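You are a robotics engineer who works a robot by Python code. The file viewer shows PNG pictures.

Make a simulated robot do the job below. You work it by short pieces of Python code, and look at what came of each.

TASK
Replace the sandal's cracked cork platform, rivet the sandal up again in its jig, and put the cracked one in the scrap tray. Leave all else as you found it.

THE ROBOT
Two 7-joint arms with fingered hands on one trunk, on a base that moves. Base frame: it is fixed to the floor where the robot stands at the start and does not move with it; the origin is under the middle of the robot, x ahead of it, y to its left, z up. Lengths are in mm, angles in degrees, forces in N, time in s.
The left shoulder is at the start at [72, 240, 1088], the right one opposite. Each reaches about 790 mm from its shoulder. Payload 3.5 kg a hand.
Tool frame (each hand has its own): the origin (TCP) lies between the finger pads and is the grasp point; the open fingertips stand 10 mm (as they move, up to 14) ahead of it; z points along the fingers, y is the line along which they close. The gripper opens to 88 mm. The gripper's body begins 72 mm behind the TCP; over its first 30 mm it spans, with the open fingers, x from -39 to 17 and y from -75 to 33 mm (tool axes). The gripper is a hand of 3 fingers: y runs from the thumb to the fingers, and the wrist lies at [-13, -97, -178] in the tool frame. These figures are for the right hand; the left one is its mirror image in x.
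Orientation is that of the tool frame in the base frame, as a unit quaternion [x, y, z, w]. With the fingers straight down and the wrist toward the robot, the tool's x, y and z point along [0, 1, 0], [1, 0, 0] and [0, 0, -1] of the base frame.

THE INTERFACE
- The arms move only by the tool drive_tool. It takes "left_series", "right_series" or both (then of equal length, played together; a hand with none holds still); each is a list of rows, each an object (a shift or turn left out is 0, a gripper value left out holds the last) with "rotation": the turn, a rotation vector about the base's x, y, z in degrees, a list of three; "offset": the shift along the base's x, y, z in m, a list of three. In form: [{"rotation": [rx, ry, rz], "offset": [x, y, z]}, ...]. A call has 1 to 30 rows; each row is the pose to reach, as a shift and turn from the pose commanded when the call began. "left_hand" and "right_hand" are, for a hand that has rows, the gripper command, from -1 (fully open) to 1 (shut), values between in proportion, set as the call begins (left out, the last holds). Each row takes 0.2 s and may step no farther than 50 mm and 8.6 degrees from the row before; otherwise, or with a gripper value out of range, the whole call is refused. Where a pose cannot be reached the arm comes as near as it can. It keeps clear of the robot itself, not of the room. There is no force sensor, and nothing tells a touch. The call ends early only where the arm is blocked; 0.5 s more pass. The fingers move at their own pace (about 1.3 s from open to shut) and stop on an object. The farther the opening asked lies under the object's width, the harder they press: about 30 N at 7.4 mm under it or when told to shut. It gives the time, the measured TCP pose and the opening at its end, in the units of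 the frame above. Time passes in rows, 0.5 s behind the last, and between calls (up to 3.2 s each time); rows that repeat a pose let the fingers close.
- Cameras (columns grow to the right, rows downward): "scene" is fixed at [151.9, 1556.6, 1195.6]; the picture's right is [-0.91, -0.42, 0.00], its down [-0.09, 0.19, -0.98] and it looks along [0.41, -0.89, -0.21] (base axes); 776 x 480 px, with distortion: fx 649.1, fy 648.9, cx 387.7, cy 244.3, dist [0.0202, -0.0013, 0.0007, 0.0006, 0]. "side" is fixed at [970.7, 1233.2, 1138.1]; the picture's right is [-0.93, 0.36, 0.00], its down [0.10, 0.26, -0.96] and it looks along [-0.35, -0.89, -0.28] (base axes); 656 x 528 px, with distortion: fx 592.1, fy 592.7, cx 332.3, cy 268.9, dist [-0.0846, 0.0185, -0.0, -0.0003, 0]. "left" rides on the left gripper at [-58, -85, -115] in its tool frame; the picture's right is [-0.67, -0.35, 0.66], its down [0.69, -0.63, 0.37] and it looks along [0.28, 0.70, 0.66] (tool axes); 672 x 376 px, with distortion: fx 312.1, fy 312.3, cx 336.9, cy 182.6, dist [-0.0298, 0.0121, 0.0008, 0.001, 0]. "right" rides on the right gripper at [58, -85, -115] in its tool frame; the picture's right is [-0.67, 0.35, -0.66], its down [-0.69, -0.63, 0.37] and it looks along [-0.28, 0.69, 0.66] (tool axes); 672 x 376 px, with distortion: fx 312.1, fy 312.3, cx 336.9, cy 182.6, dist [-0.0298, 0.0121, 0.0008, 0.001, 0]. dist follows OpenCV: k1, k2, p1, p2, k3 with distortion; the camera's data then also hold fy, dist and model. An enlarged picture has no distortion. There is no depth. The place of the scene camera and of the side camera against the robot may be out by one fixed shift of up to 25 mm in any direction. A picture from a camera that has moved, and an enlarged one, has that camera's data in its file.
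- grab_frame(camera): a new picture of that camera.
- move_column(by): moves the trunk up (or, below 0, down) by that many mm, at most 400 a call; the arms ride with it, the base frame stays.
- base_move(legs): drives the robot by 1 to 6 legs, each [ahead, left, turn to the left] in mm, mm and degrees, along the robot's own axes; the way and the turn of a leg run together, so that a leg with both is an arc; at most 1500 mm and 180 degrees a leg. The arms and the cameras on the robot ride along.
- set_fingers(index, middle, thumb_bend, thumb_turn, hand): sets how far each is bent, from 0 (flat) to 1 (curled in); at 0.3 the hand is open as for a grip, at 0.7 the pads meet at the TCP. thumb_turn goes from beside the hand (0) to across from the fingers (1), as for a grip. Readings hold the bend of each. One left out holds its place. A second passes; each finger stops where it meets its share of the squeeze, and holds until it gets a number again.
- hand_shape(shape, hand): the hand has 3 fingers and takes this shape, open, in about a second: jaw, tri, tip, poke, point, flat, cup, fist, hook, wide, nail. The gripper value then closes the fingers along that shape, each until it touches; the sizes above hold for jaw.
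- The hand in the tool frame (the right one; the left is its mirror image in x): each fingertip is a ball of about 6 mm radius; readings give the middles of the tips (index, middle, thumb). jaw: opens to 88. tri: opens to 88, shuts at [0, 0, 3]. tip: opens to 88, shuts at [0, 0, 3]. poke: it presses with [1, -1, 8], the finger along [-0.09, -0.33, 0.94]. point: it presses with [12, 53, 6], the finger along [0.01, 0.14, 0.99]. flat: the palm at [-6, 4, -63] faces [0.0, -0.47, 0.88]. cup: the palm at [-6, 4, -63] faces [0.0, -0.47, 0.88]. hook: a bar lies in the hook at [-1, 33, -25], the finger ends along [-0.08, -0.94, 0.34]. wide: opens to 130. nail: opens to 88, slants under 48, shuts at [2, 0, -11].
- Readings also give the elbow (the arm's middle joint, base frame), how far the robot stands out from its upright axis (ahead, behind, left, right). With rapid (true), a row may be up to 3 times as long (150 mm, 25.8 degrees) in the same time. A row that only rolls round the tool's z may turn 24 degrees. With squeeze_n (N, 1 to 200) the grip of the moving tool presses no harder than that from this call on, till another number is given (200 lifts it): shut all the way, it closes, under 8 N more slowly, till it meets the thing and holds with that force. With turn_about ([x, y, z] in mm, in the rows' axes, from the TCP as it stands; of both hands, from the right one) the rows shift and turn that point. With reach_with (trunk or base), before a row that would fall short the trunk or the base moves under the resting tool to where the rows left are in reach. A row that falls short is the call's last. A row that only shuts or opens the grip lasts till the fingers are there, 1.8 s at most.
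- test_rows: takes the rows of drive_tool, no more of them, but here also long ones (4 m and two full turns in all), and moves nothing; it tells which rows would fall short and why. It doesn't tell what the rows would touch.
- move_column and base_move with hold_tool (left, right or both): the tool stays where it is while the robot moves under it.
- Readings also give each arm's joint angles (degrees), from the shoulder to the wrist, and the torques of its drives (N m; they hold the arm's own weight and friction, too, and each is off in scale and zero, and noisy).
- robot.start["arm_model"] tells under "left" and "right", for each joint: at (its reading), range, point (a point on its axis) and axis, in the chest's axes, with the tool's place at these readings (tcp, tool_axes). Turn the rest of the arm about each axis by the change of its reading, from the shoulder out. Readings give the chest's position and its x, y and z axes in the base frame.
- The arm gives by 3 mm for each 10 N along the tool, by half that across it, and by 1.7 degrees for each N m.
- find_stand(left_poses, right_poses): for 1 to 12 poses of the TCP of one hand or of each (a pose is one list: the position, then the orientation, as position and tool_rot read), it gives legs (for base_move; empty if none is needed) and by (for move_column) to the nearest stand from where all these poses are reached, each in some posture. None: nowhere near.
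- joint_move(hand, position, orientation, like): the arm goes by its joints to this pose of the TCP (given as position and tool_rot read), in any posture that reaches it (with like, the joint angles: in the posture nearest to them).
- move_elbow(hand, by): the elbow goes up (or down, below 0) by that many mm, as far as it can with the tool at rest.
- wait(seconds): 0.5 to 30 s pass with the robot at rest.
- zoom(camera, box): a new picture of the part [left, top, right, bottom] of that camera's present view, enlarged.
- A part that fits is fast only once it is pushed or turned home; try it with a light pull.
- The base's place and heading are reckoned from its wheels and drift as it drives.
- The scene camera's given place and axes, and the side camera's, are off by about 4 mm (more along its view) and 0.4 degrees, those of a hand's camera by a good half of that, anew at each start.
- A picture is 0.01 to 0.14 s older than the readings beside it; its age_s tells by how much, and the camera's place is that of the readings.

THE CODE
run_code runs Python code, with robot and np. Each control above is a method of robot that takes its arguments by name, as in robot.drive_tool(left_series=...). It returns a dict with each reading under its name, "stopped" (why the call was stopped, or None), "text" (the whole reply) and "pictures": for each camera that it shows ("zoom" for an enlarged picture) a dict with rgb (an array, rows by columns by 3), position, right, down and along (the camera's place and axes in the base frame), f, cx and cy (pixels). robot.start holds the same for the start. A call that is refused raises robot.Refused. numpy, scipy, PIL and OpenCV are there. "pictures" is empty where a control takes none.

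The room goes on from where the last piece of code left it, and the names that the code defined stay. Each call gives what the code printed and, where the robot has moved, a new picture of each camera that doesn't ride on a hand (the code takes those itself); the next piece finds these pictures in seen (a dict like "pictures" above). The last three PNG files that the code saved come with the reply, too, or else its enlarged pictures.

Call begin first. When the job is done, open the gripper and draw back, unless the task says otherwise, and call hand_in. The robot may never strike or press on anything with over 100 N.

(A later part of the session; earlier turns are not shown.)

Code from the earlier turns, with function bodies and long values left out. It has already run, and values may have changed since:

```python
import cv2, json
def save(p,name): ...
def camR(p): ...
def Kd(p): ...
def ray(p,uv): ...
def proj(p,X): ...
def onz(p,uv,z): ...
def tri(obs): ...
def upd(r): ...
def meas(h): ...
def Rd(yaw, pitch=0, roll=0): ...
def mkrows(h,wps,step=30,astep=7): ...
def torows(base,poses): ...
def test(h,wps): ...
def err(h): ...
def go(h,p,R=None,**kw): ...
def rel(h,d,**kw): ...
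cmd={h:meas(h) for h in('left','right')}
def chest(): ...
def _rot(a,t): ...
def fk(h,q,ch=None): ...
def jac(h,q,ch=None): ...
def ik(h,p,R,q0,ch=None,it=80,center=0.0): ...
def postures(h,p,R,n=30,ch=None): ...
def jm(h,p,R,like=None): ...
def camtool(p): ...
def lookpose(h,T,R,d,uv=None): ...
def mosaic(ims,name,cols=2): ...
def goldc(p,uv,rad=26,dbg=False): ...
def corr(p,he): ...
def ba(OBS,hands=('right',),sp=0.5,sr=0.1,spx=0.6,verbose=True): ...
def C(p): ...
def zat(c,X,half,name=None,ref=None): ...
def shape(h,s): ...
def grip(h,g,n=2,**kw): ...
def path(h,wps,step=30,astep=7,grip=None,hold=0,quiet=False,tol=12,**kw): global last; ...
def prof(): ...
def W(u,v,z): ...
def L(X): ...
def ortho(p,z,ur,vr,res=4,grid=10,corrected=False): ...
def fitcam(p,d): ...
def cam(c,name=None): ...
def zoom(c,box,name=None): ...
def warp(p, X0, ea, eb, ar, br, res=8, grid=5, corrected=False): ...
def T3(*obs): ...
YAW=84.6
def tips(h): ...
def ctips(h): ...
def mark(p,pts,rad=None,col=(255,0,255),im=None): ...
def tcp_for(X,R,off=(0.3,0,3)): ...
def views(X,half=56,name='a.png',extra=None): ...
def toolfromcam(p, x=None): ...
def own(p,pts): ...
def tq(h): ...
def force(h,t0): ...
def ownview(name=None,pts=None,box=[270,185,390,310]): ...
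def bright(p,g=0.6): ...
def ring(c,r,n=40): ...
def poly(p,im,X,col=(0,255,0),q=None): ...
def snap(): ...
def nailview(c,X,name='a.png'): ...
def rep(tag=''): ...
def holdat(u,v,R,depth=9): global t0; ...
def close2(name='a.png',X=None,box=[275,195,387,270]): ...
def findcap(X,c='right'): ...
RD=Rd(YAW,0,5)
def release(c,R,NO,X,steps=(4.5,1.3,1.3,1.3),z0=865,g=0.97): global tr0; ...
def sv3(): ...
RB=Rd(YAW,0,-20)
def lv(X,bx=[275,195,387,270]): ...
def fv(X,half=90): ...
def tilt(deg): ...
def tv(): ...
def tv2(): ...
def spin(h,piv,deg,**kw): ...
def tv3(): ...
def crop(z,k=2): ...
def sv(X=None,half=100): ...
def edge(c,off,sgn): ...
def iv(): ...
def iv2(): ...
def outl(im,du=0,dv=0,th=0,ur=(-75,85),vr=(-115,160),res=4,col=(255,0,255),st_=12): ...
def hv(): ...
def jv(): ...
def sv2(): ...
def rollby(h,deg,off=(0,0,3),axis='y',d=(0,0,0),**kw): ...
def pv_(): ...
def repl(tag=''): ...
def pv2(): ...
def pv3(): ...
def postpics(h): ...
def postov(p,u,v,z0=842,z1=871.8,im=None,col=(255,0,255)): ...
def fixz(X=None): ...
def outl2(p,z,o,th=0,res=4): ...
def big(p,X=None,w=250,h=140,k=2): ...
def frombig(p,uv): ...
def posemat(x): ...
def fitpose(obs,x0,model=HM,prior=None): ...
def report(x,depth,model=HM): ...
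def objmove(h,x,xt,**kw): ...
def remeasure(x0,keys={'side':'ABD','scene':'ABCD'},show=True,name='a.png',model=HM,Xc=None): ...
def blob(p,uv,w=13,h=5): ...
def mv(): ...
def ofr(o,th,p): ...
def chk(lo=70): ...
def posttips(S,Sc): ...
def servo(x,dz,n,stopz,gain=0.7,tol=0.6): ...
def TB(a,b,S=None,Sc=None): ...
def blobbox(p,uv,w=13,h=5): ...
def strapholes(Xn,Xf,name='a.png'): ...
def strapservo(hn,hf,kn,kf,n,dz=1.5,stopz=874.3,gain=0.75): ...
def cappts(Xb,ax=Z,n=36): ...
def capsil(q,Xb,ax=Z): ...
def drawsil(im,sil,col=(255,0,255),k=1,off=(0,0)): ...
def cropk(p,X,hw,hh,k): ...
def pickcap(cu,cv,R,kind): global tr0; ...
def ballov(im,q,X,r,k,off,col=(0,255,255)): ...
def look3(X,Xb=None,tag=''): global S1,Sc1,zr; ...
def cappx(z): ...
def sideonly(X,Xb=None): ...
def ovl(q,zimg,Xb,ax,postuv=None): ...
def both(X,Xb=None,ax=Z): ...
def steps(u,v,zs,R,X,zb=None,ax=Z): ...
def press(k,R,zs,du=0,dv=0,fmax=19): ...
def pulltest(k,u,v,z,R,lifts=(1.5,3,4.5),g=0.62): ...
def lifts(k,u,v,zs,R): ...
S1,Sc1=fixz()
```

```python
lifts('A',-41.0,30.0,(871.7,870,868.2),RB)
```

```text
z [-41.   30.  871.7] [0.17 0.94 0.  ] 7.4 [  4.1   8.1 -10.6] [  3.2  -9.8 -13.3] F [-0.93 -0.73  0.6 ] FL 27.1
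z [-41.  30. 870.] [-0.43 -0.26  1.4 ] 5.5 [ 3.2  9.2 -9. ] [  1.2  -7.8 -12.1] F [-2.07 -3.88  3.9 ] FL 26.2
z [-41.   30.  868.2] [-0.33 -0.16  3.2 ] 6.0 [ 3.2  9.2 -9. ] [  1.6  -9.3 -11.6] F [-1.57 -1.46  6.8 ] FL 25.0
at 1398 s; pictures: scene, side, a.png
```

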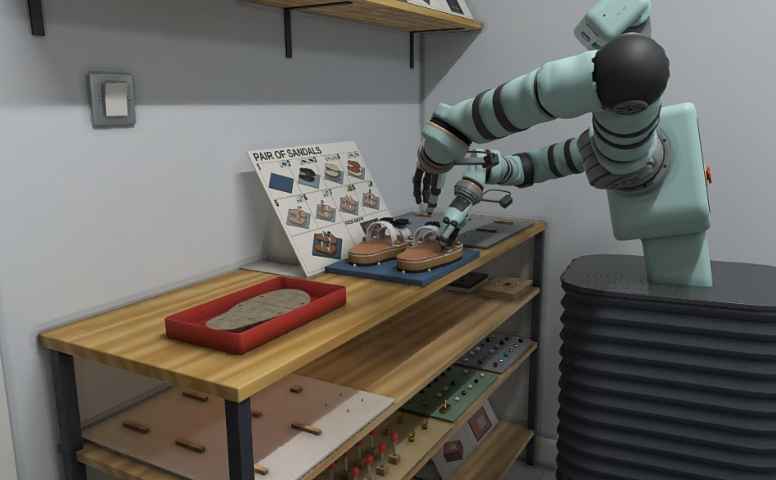

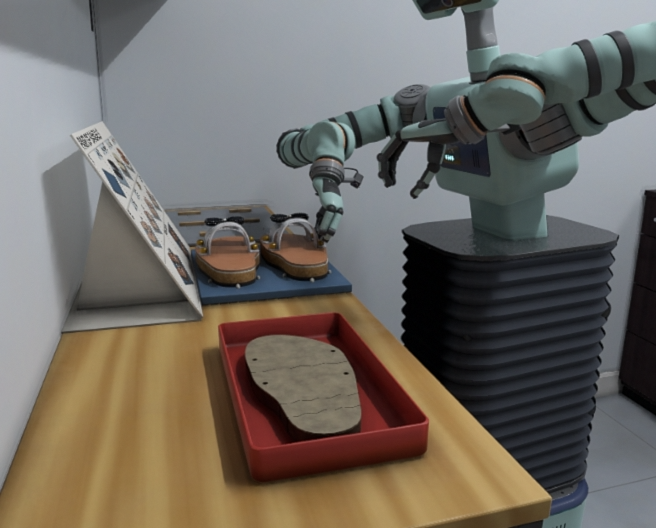

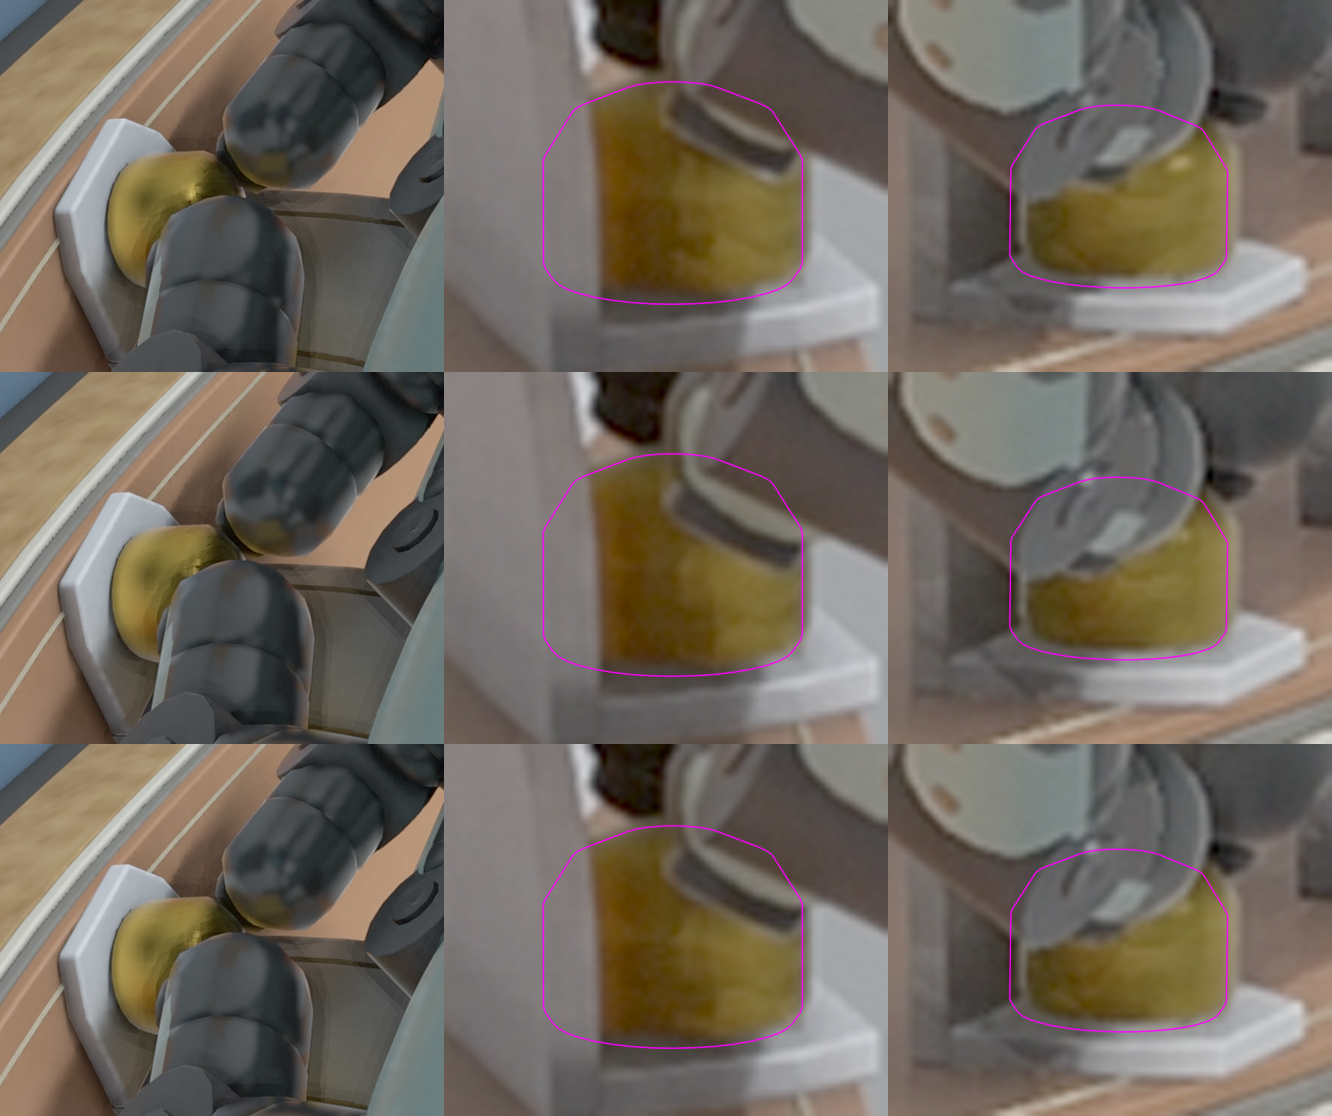

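```python
go('right',W(-42,30.0,880),RB,step=4,quiet=True)
grip('right',0.64,n=3,squeeze_n=20)
go('right',W(-52,30.0,897),RB,step=8,quiet=True)
go('right',W(-52,-30.5,897),RB,step=12,quiet=True)
go('right',W(-42.6,-30.6,878),RB,step=5,quiet=True); tr0=tq('right')
pulltest('B',-42.3,-30.6,866.0,RB,lifts=(1.6,3.1,4.5))
```

```text
right grip 0.64 w 14.5 [[2.6, 14.1, -9.7], [-8.6, -4.0, -40.5], [2.3, -14.1, -11.3]] [0.72, 0.93, 0.5, 1.0]
down [-42.3 -30.6 866. ] [1.57 0.65 0.3 ] 14.5 [ 2.6 14.1 -9.7] [  2.3 -14.1 -11.3] F [ 1.13  2.33 -0.26] FL 25.8
right grip 0.9 w 9.5 [[2.5, 9.9, -10.8], [-8.2, -1.8, -45.6], [2.1, -11.1, -11.8]] [0.74, 0.98, 0.5, 1.0]
pinch [-42.3 -30.6 866. ] [-0.83  0.65 -0.2 ] 9.5 [  2.5   9.9 -10.8] [  2.1 -11.1 -11.8] F [ 0.68 -0.15 -0.  ] FL 26.5
lift 1.6 [-42.3 -30.6 867.6] [-0.53 -0.35 -0.7 ] 8.4 [  2.6  10.1 -10.4] [  2.1 -11.1 -11.8] F [ 0.91  0.54 -1.35] FL 24.3
lift 3.1 [-42.3 -30.6 869.1] [-0.83 -0.75 -1.4 ] 7.7 [  2.6  10.1 -10.4] [  1.6 -11.1 -10.7] F [-0.3  -0.71 -0.72] FL 25.0
lift 4.5 [-42.3 -30.6 870.5] [ 0.57  0.25 -0.9 ] 7.4 [  2.6  10.1 -10.4] [  1.6 -11.1 -10.7] F [ 0.66  1.41 -2.08] FL 25.8
at 1410 s; pictures: scene, side, a.png
```

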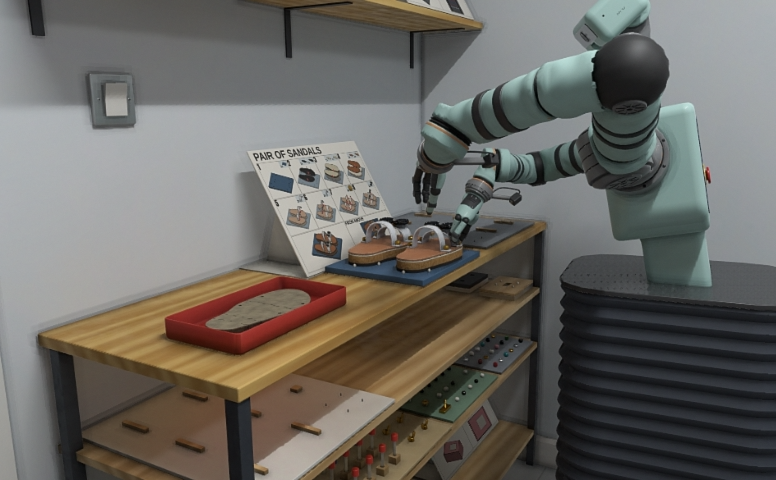

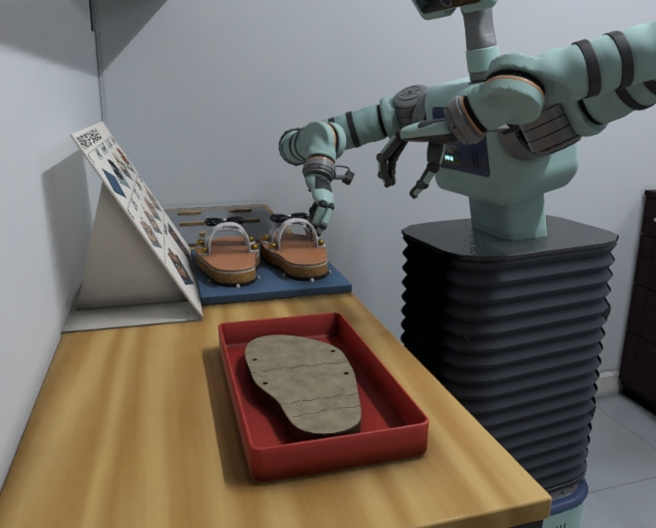

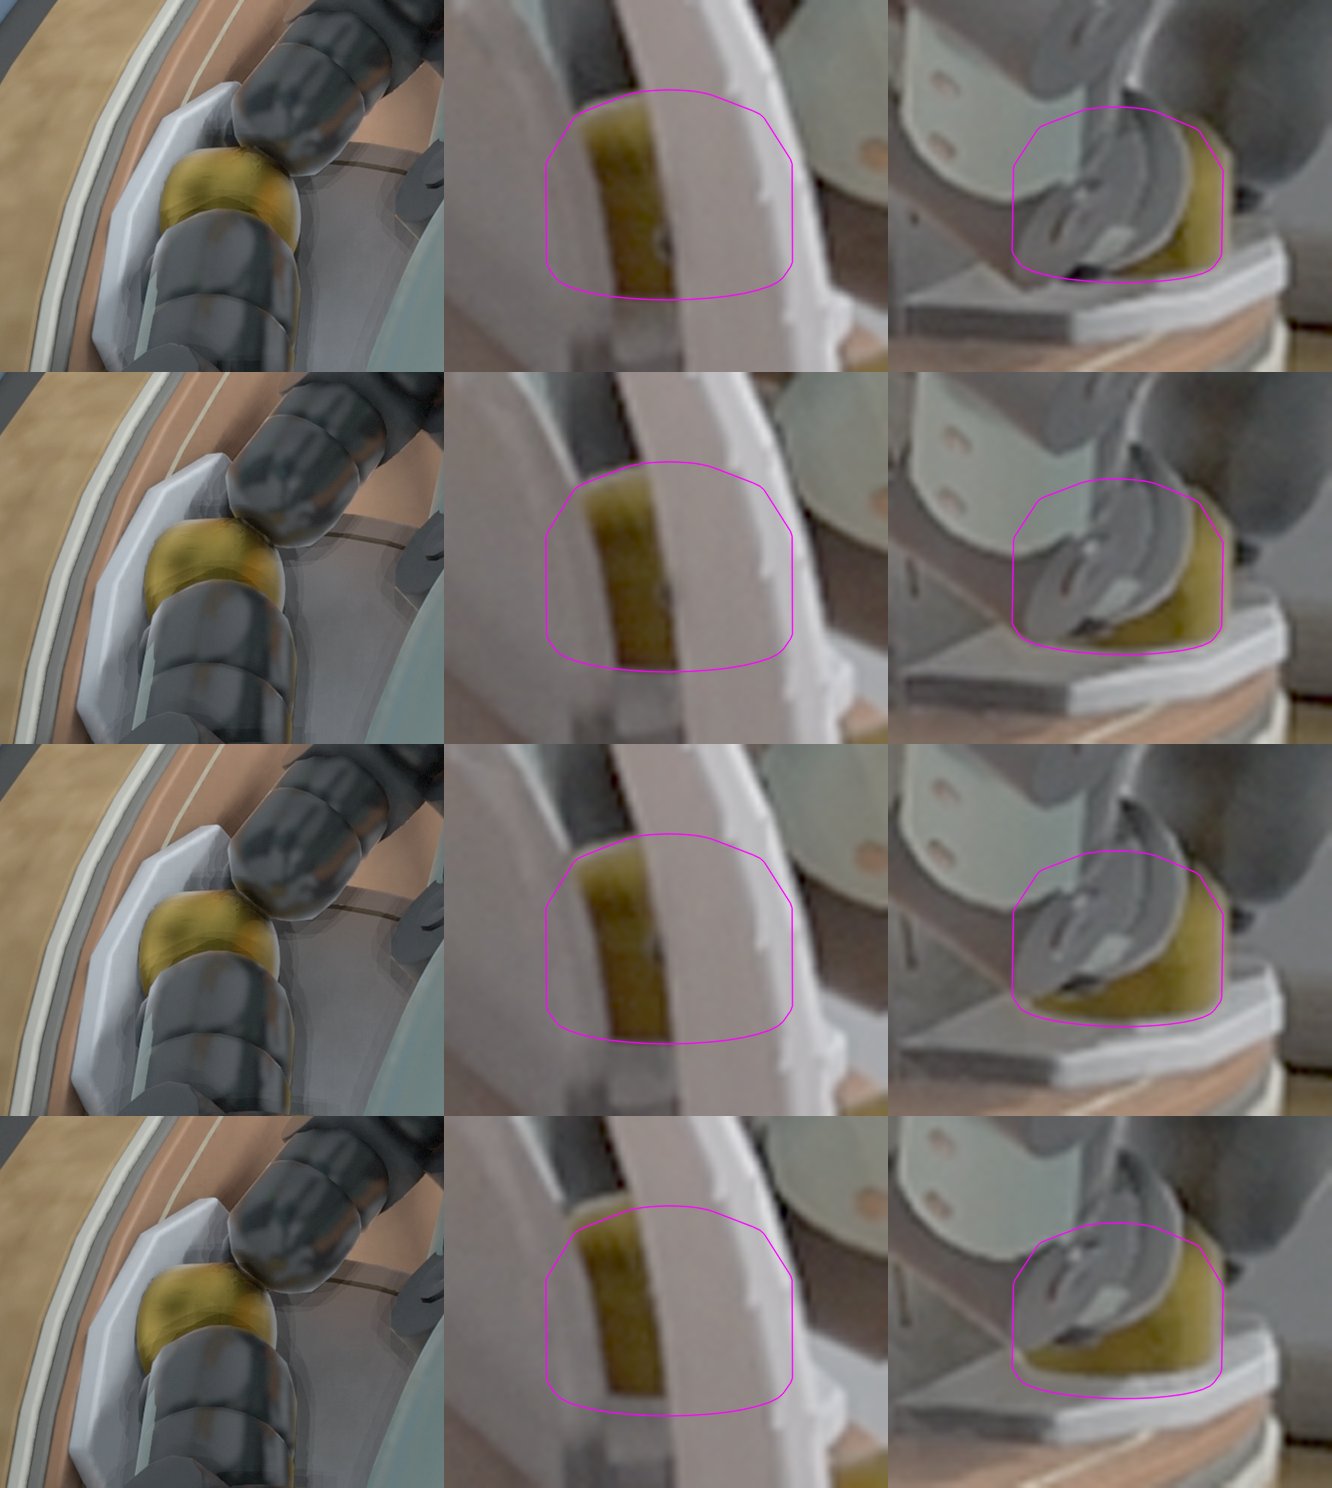

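```python
go('right',W(-42.3,-30.6,867.8),RB,step=0.8,quiet=True); rep()
grip('right',0.64,n=4,squeeze_n=5); rep()
go('right',W(-43,-30.6,878),RB,step=3,quiet=True)
go('right',W(-50,-30.6,900),RB,step=8,quiet=True)
go('right',W(-60,-40,975),RB,step=15,quiet=True)
S1,Sc1=fixz(W(0,20,855))
save(cv2.resize(bright(S1),None,fx=1.8,fy=1.8,interpolation=cv2.INTER_CUBIC),'b.png'); save(cv2.resize(bright(Sc1),None,fx=1.7,fy=1.7,interpolation=cv2.INTER_CUBIC),'c.png')
mosaic([bright(cam('right')),bright(zat('left',W(0,0,860),110))],'a.png')
```

```text
[-42.3 -30.6 867.8] [-0.13 -0.75  1.4 ] 7.4 [ 2.4 11.  -8.6] [  1.6 -11.1 -10.7] F [ 2.52  2.52 -0.61] FL 27.0
right grip 0.64 w 15.7 [[1.6, 14.0, -9.9], [-8.4, -2.6, -40.3], [0.8, -14.3, -11.4]] [0.72, 0.93, 0.5, 1.0]
 [-42.3 -30.6 867.8] [-0.03  0.15  0.4 ] 15.7 [ 1.6 14.  -9.9] [  0.8 -14.3 -11.4] F [ 1.03  1.41 -0.41] FL 25.5
at 1416 s; pictures: scene, side, b.png, c.png, a.png
```

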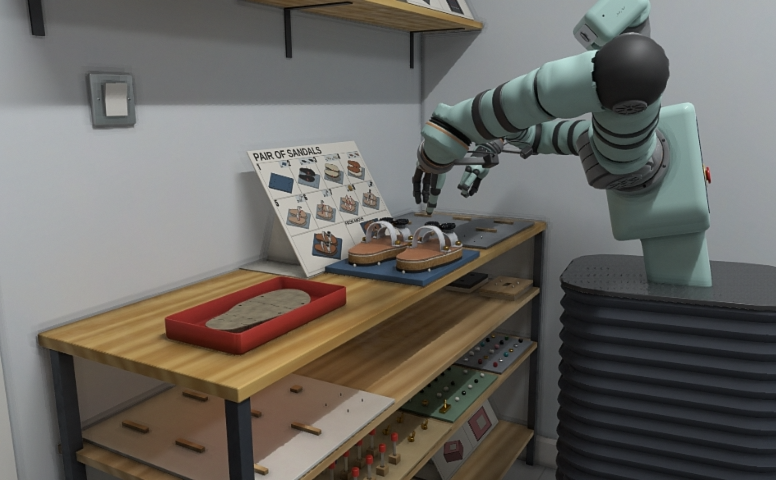

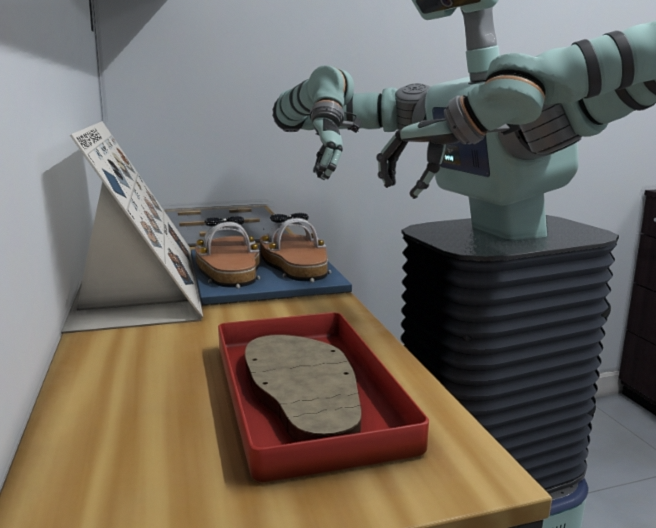

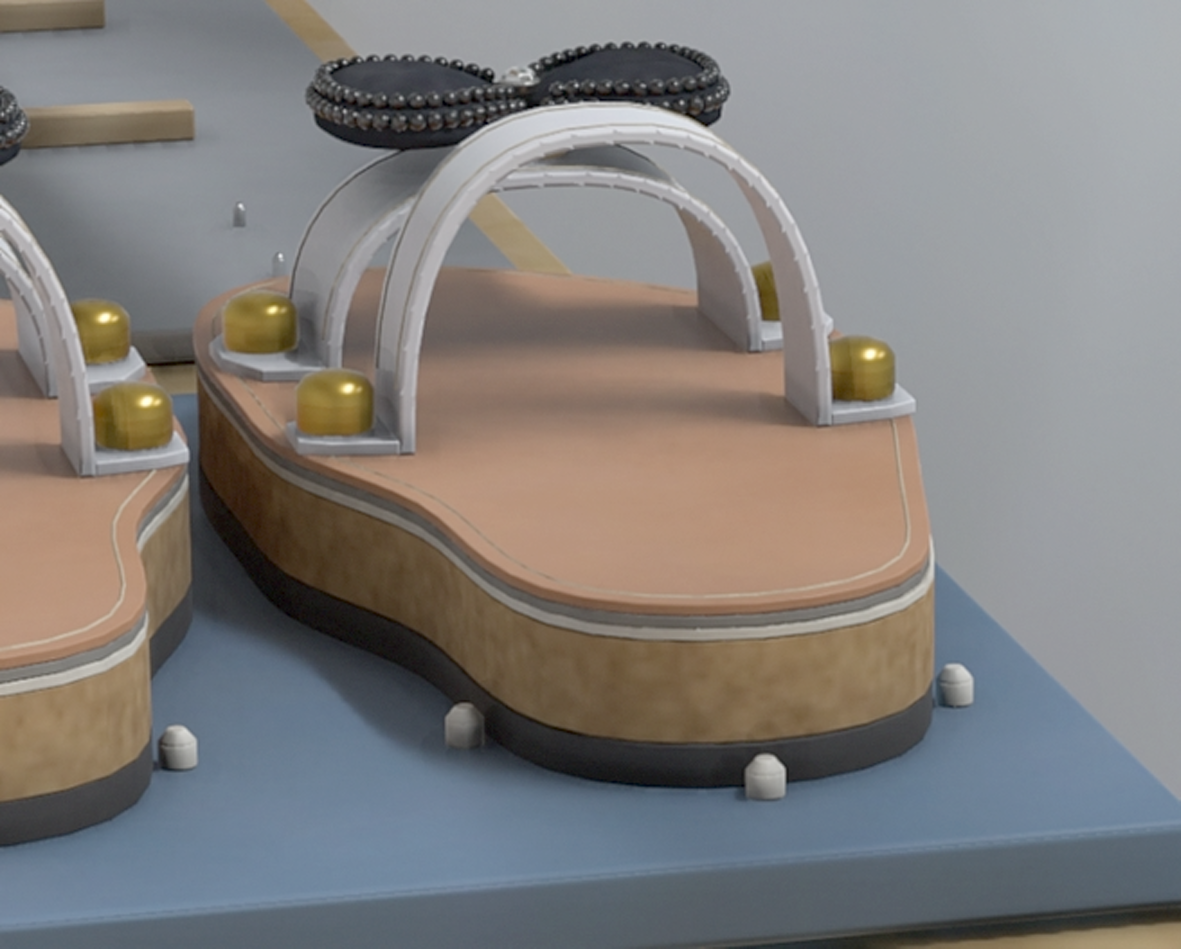

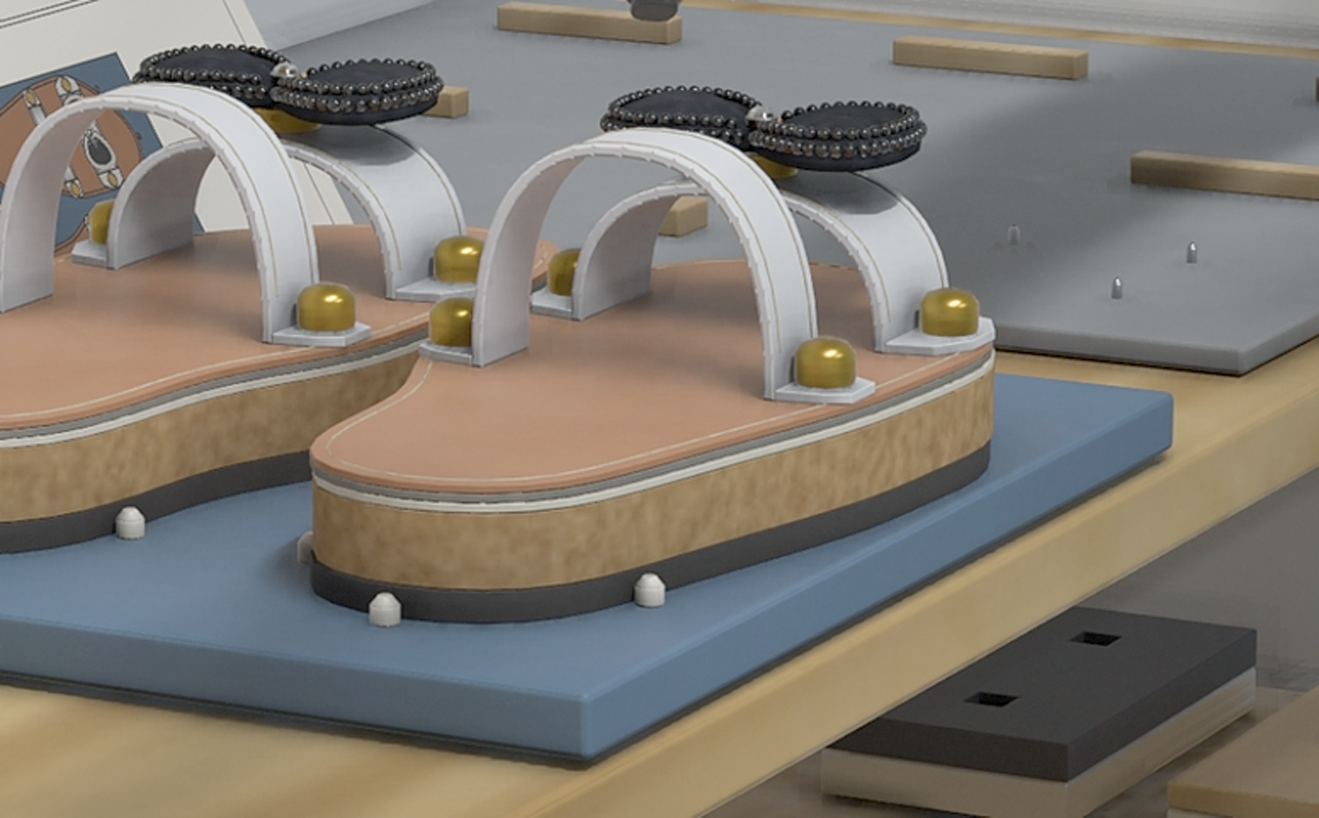

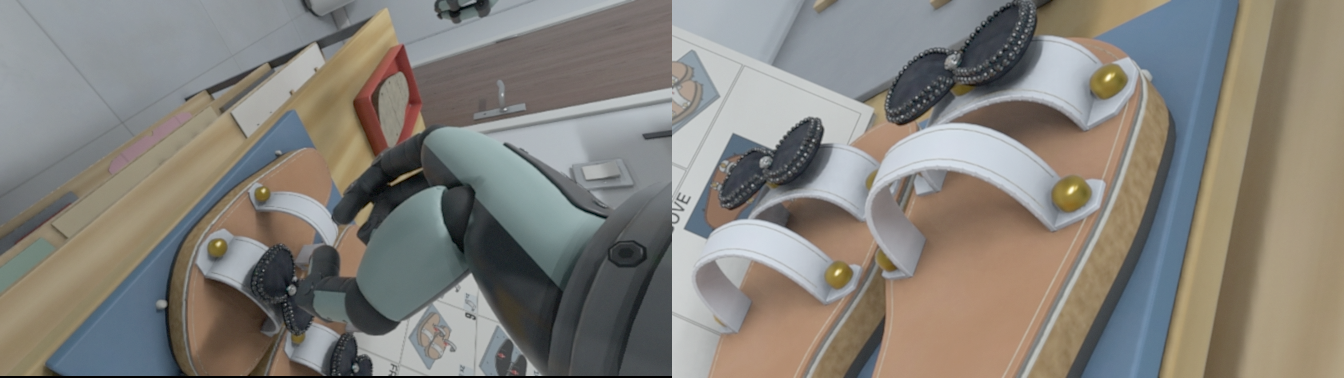

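```python
go('right',W(-110,-150,1030),Rd(YAW,0,-10),step=20,astep=5)
shape('right','jaw'); grip('right',-1,n=3,squeeze_n=200)
pl=L(cmd['left'][0]); go('left',W(pl[0]-15,pl[1]+30,pl[2]+40),None,step=15)
shape('left','jaw'); grip('left',-1,n=3)
upd(robot.wait(seconds=3))
o=[]
for c_ in ('scene','side'):
    a=robot.start['pictures'][c_]['rgb']; b=cam(c_)['rgb']
    d=np.clip(np.abs(cv2.GaussianBlur(a,(3,3),0).astype(int)-cv2.GaussianBlur(b,(3,3),0).astype(int))*4,0,255).astype(np.uint8)
    o+=[a,d]
mosaic(o,'a.png')
z1=zat('side',W(0,330,830),170); save(bright(z1),'b.png')
z2=zat('scene',W(40,0,860),110); save(bright(z2),'c.png')
```

```text
right at [ 537.4   89.5 1029. ] err [ 0.1  -0.25 -1.  ] [ 0.15 -0.   -0.23] w 15.7
jaw [[5.4, 48.1, 2.3], [-8.8, 44.6, 3.9], [1.3, -48.8, 1.8]] 76.7 [0.32, 0.36, 0.36, 0.98]
right grip -1 w 85.6 [[4.7, 49.0, 1.8], [-10.4, 49.6, 3.2], [-0.5, -49.5, 0.6]] [0.31, 0.3, 0.3, 0.97]
left at [ 566.   521.2 1045.2] err [ 0.28  0.14 -0.12] [ 0.13 -0.    0.16] w 25.1
jaw [[-5.1, 49.5, 2.7], [8.3, 46.9, 3.1], [-0.6, -48.6, 2.7]] 79.6 [0.31, 0.31, 0.35, 0.98]
left grip -1 w 85.9 [[-4.4, 50.3, 2.1], [8.6, 50.3, 3.4], [-0.7, -50.0, 1.2]] [0.31, 0.3, 0.3, 0.97]
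at 1426 s; pictures: scene, side, a.png, b.png, c.png
```

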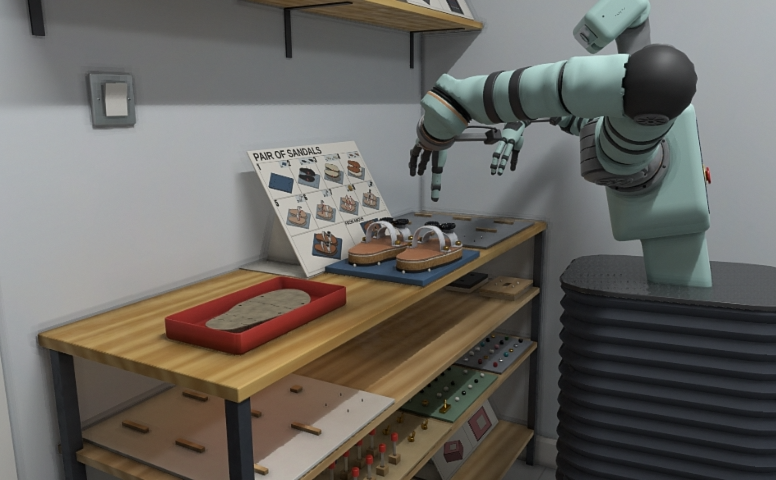

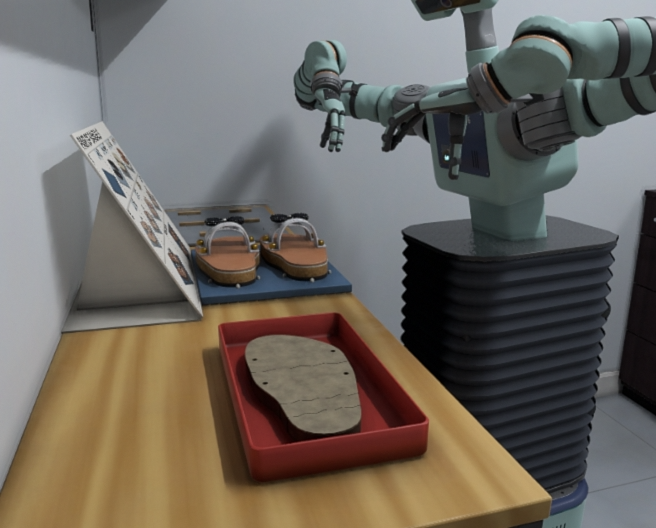

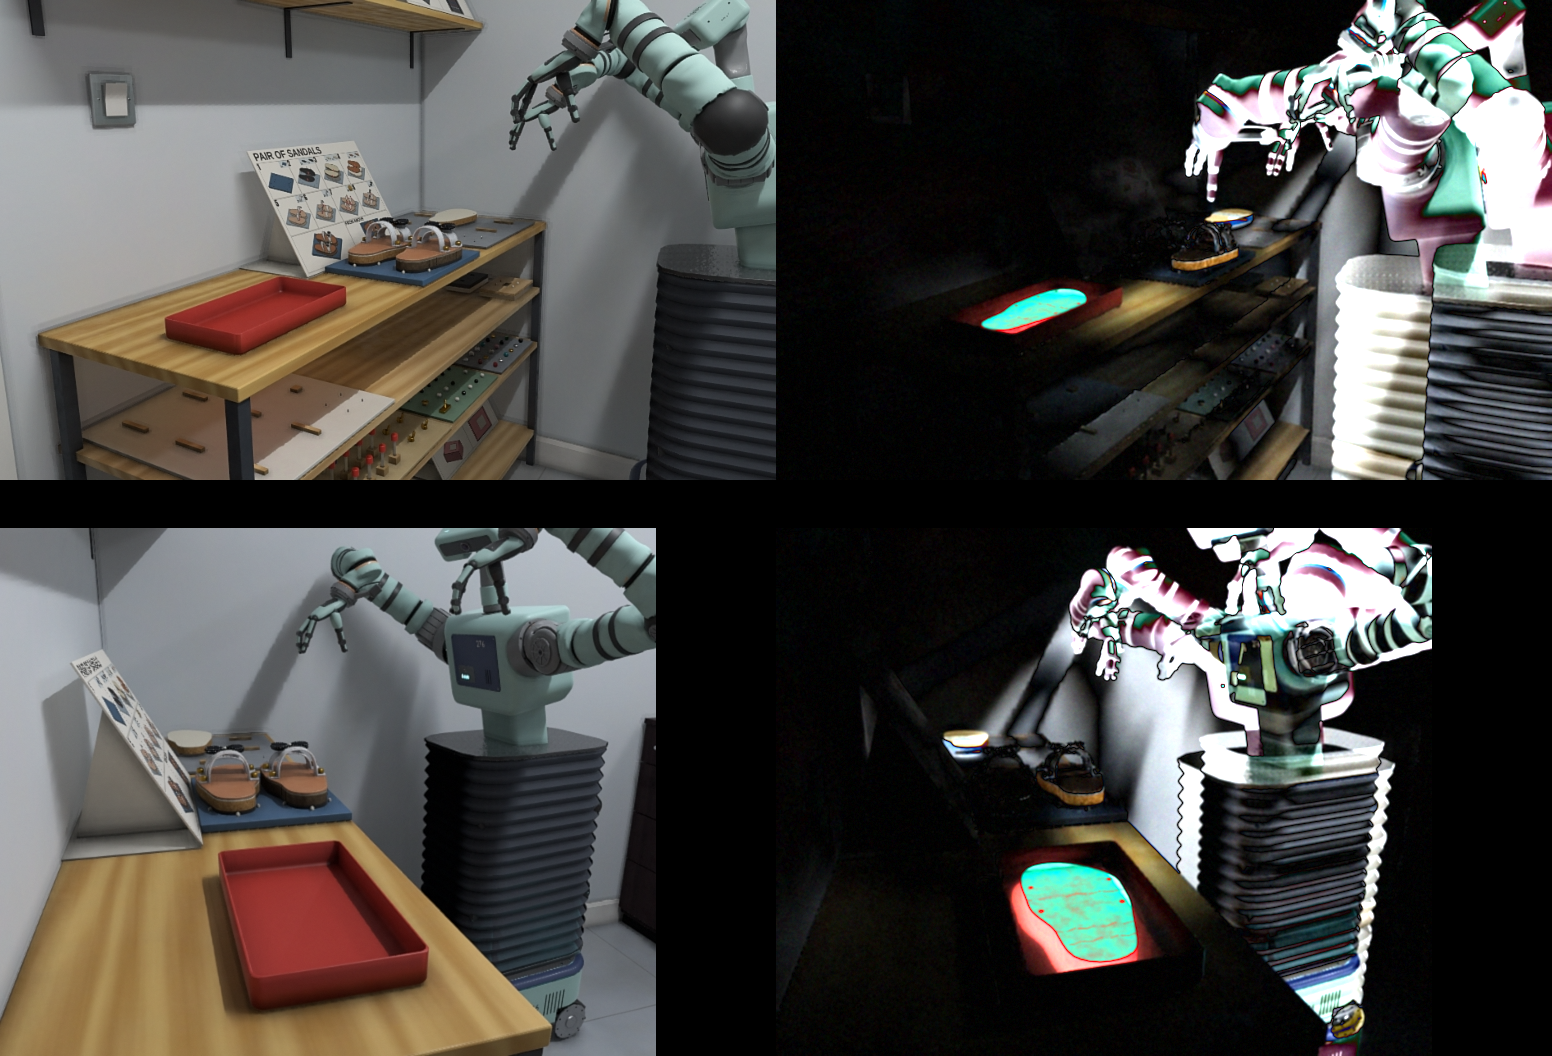

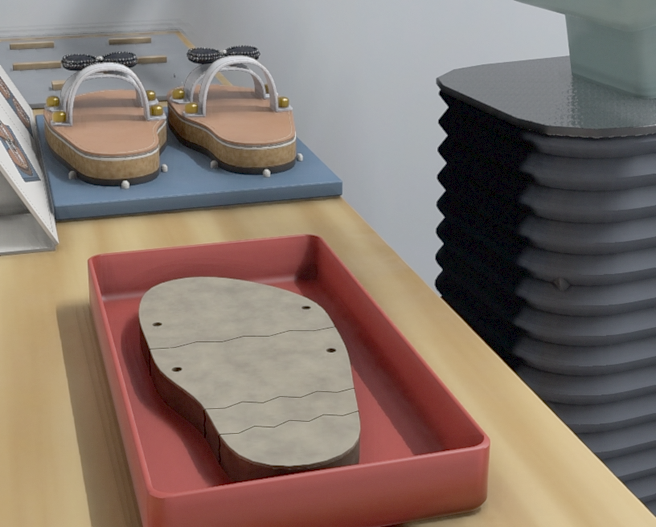

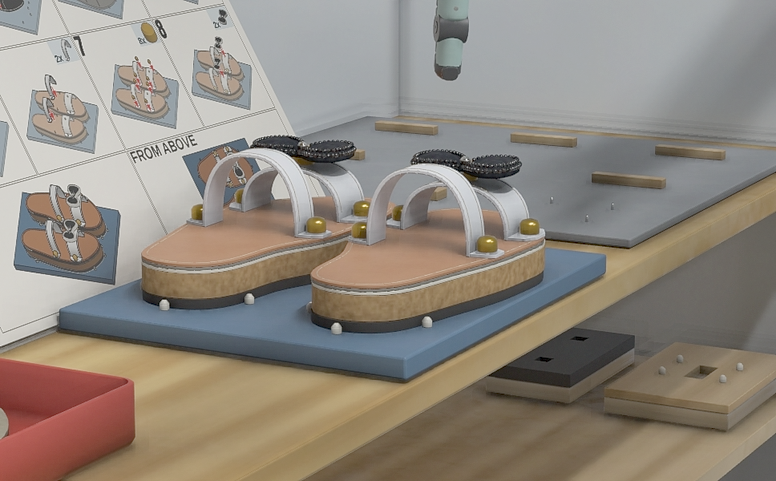

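Request:
hand_in()

```text
Handed in.
```

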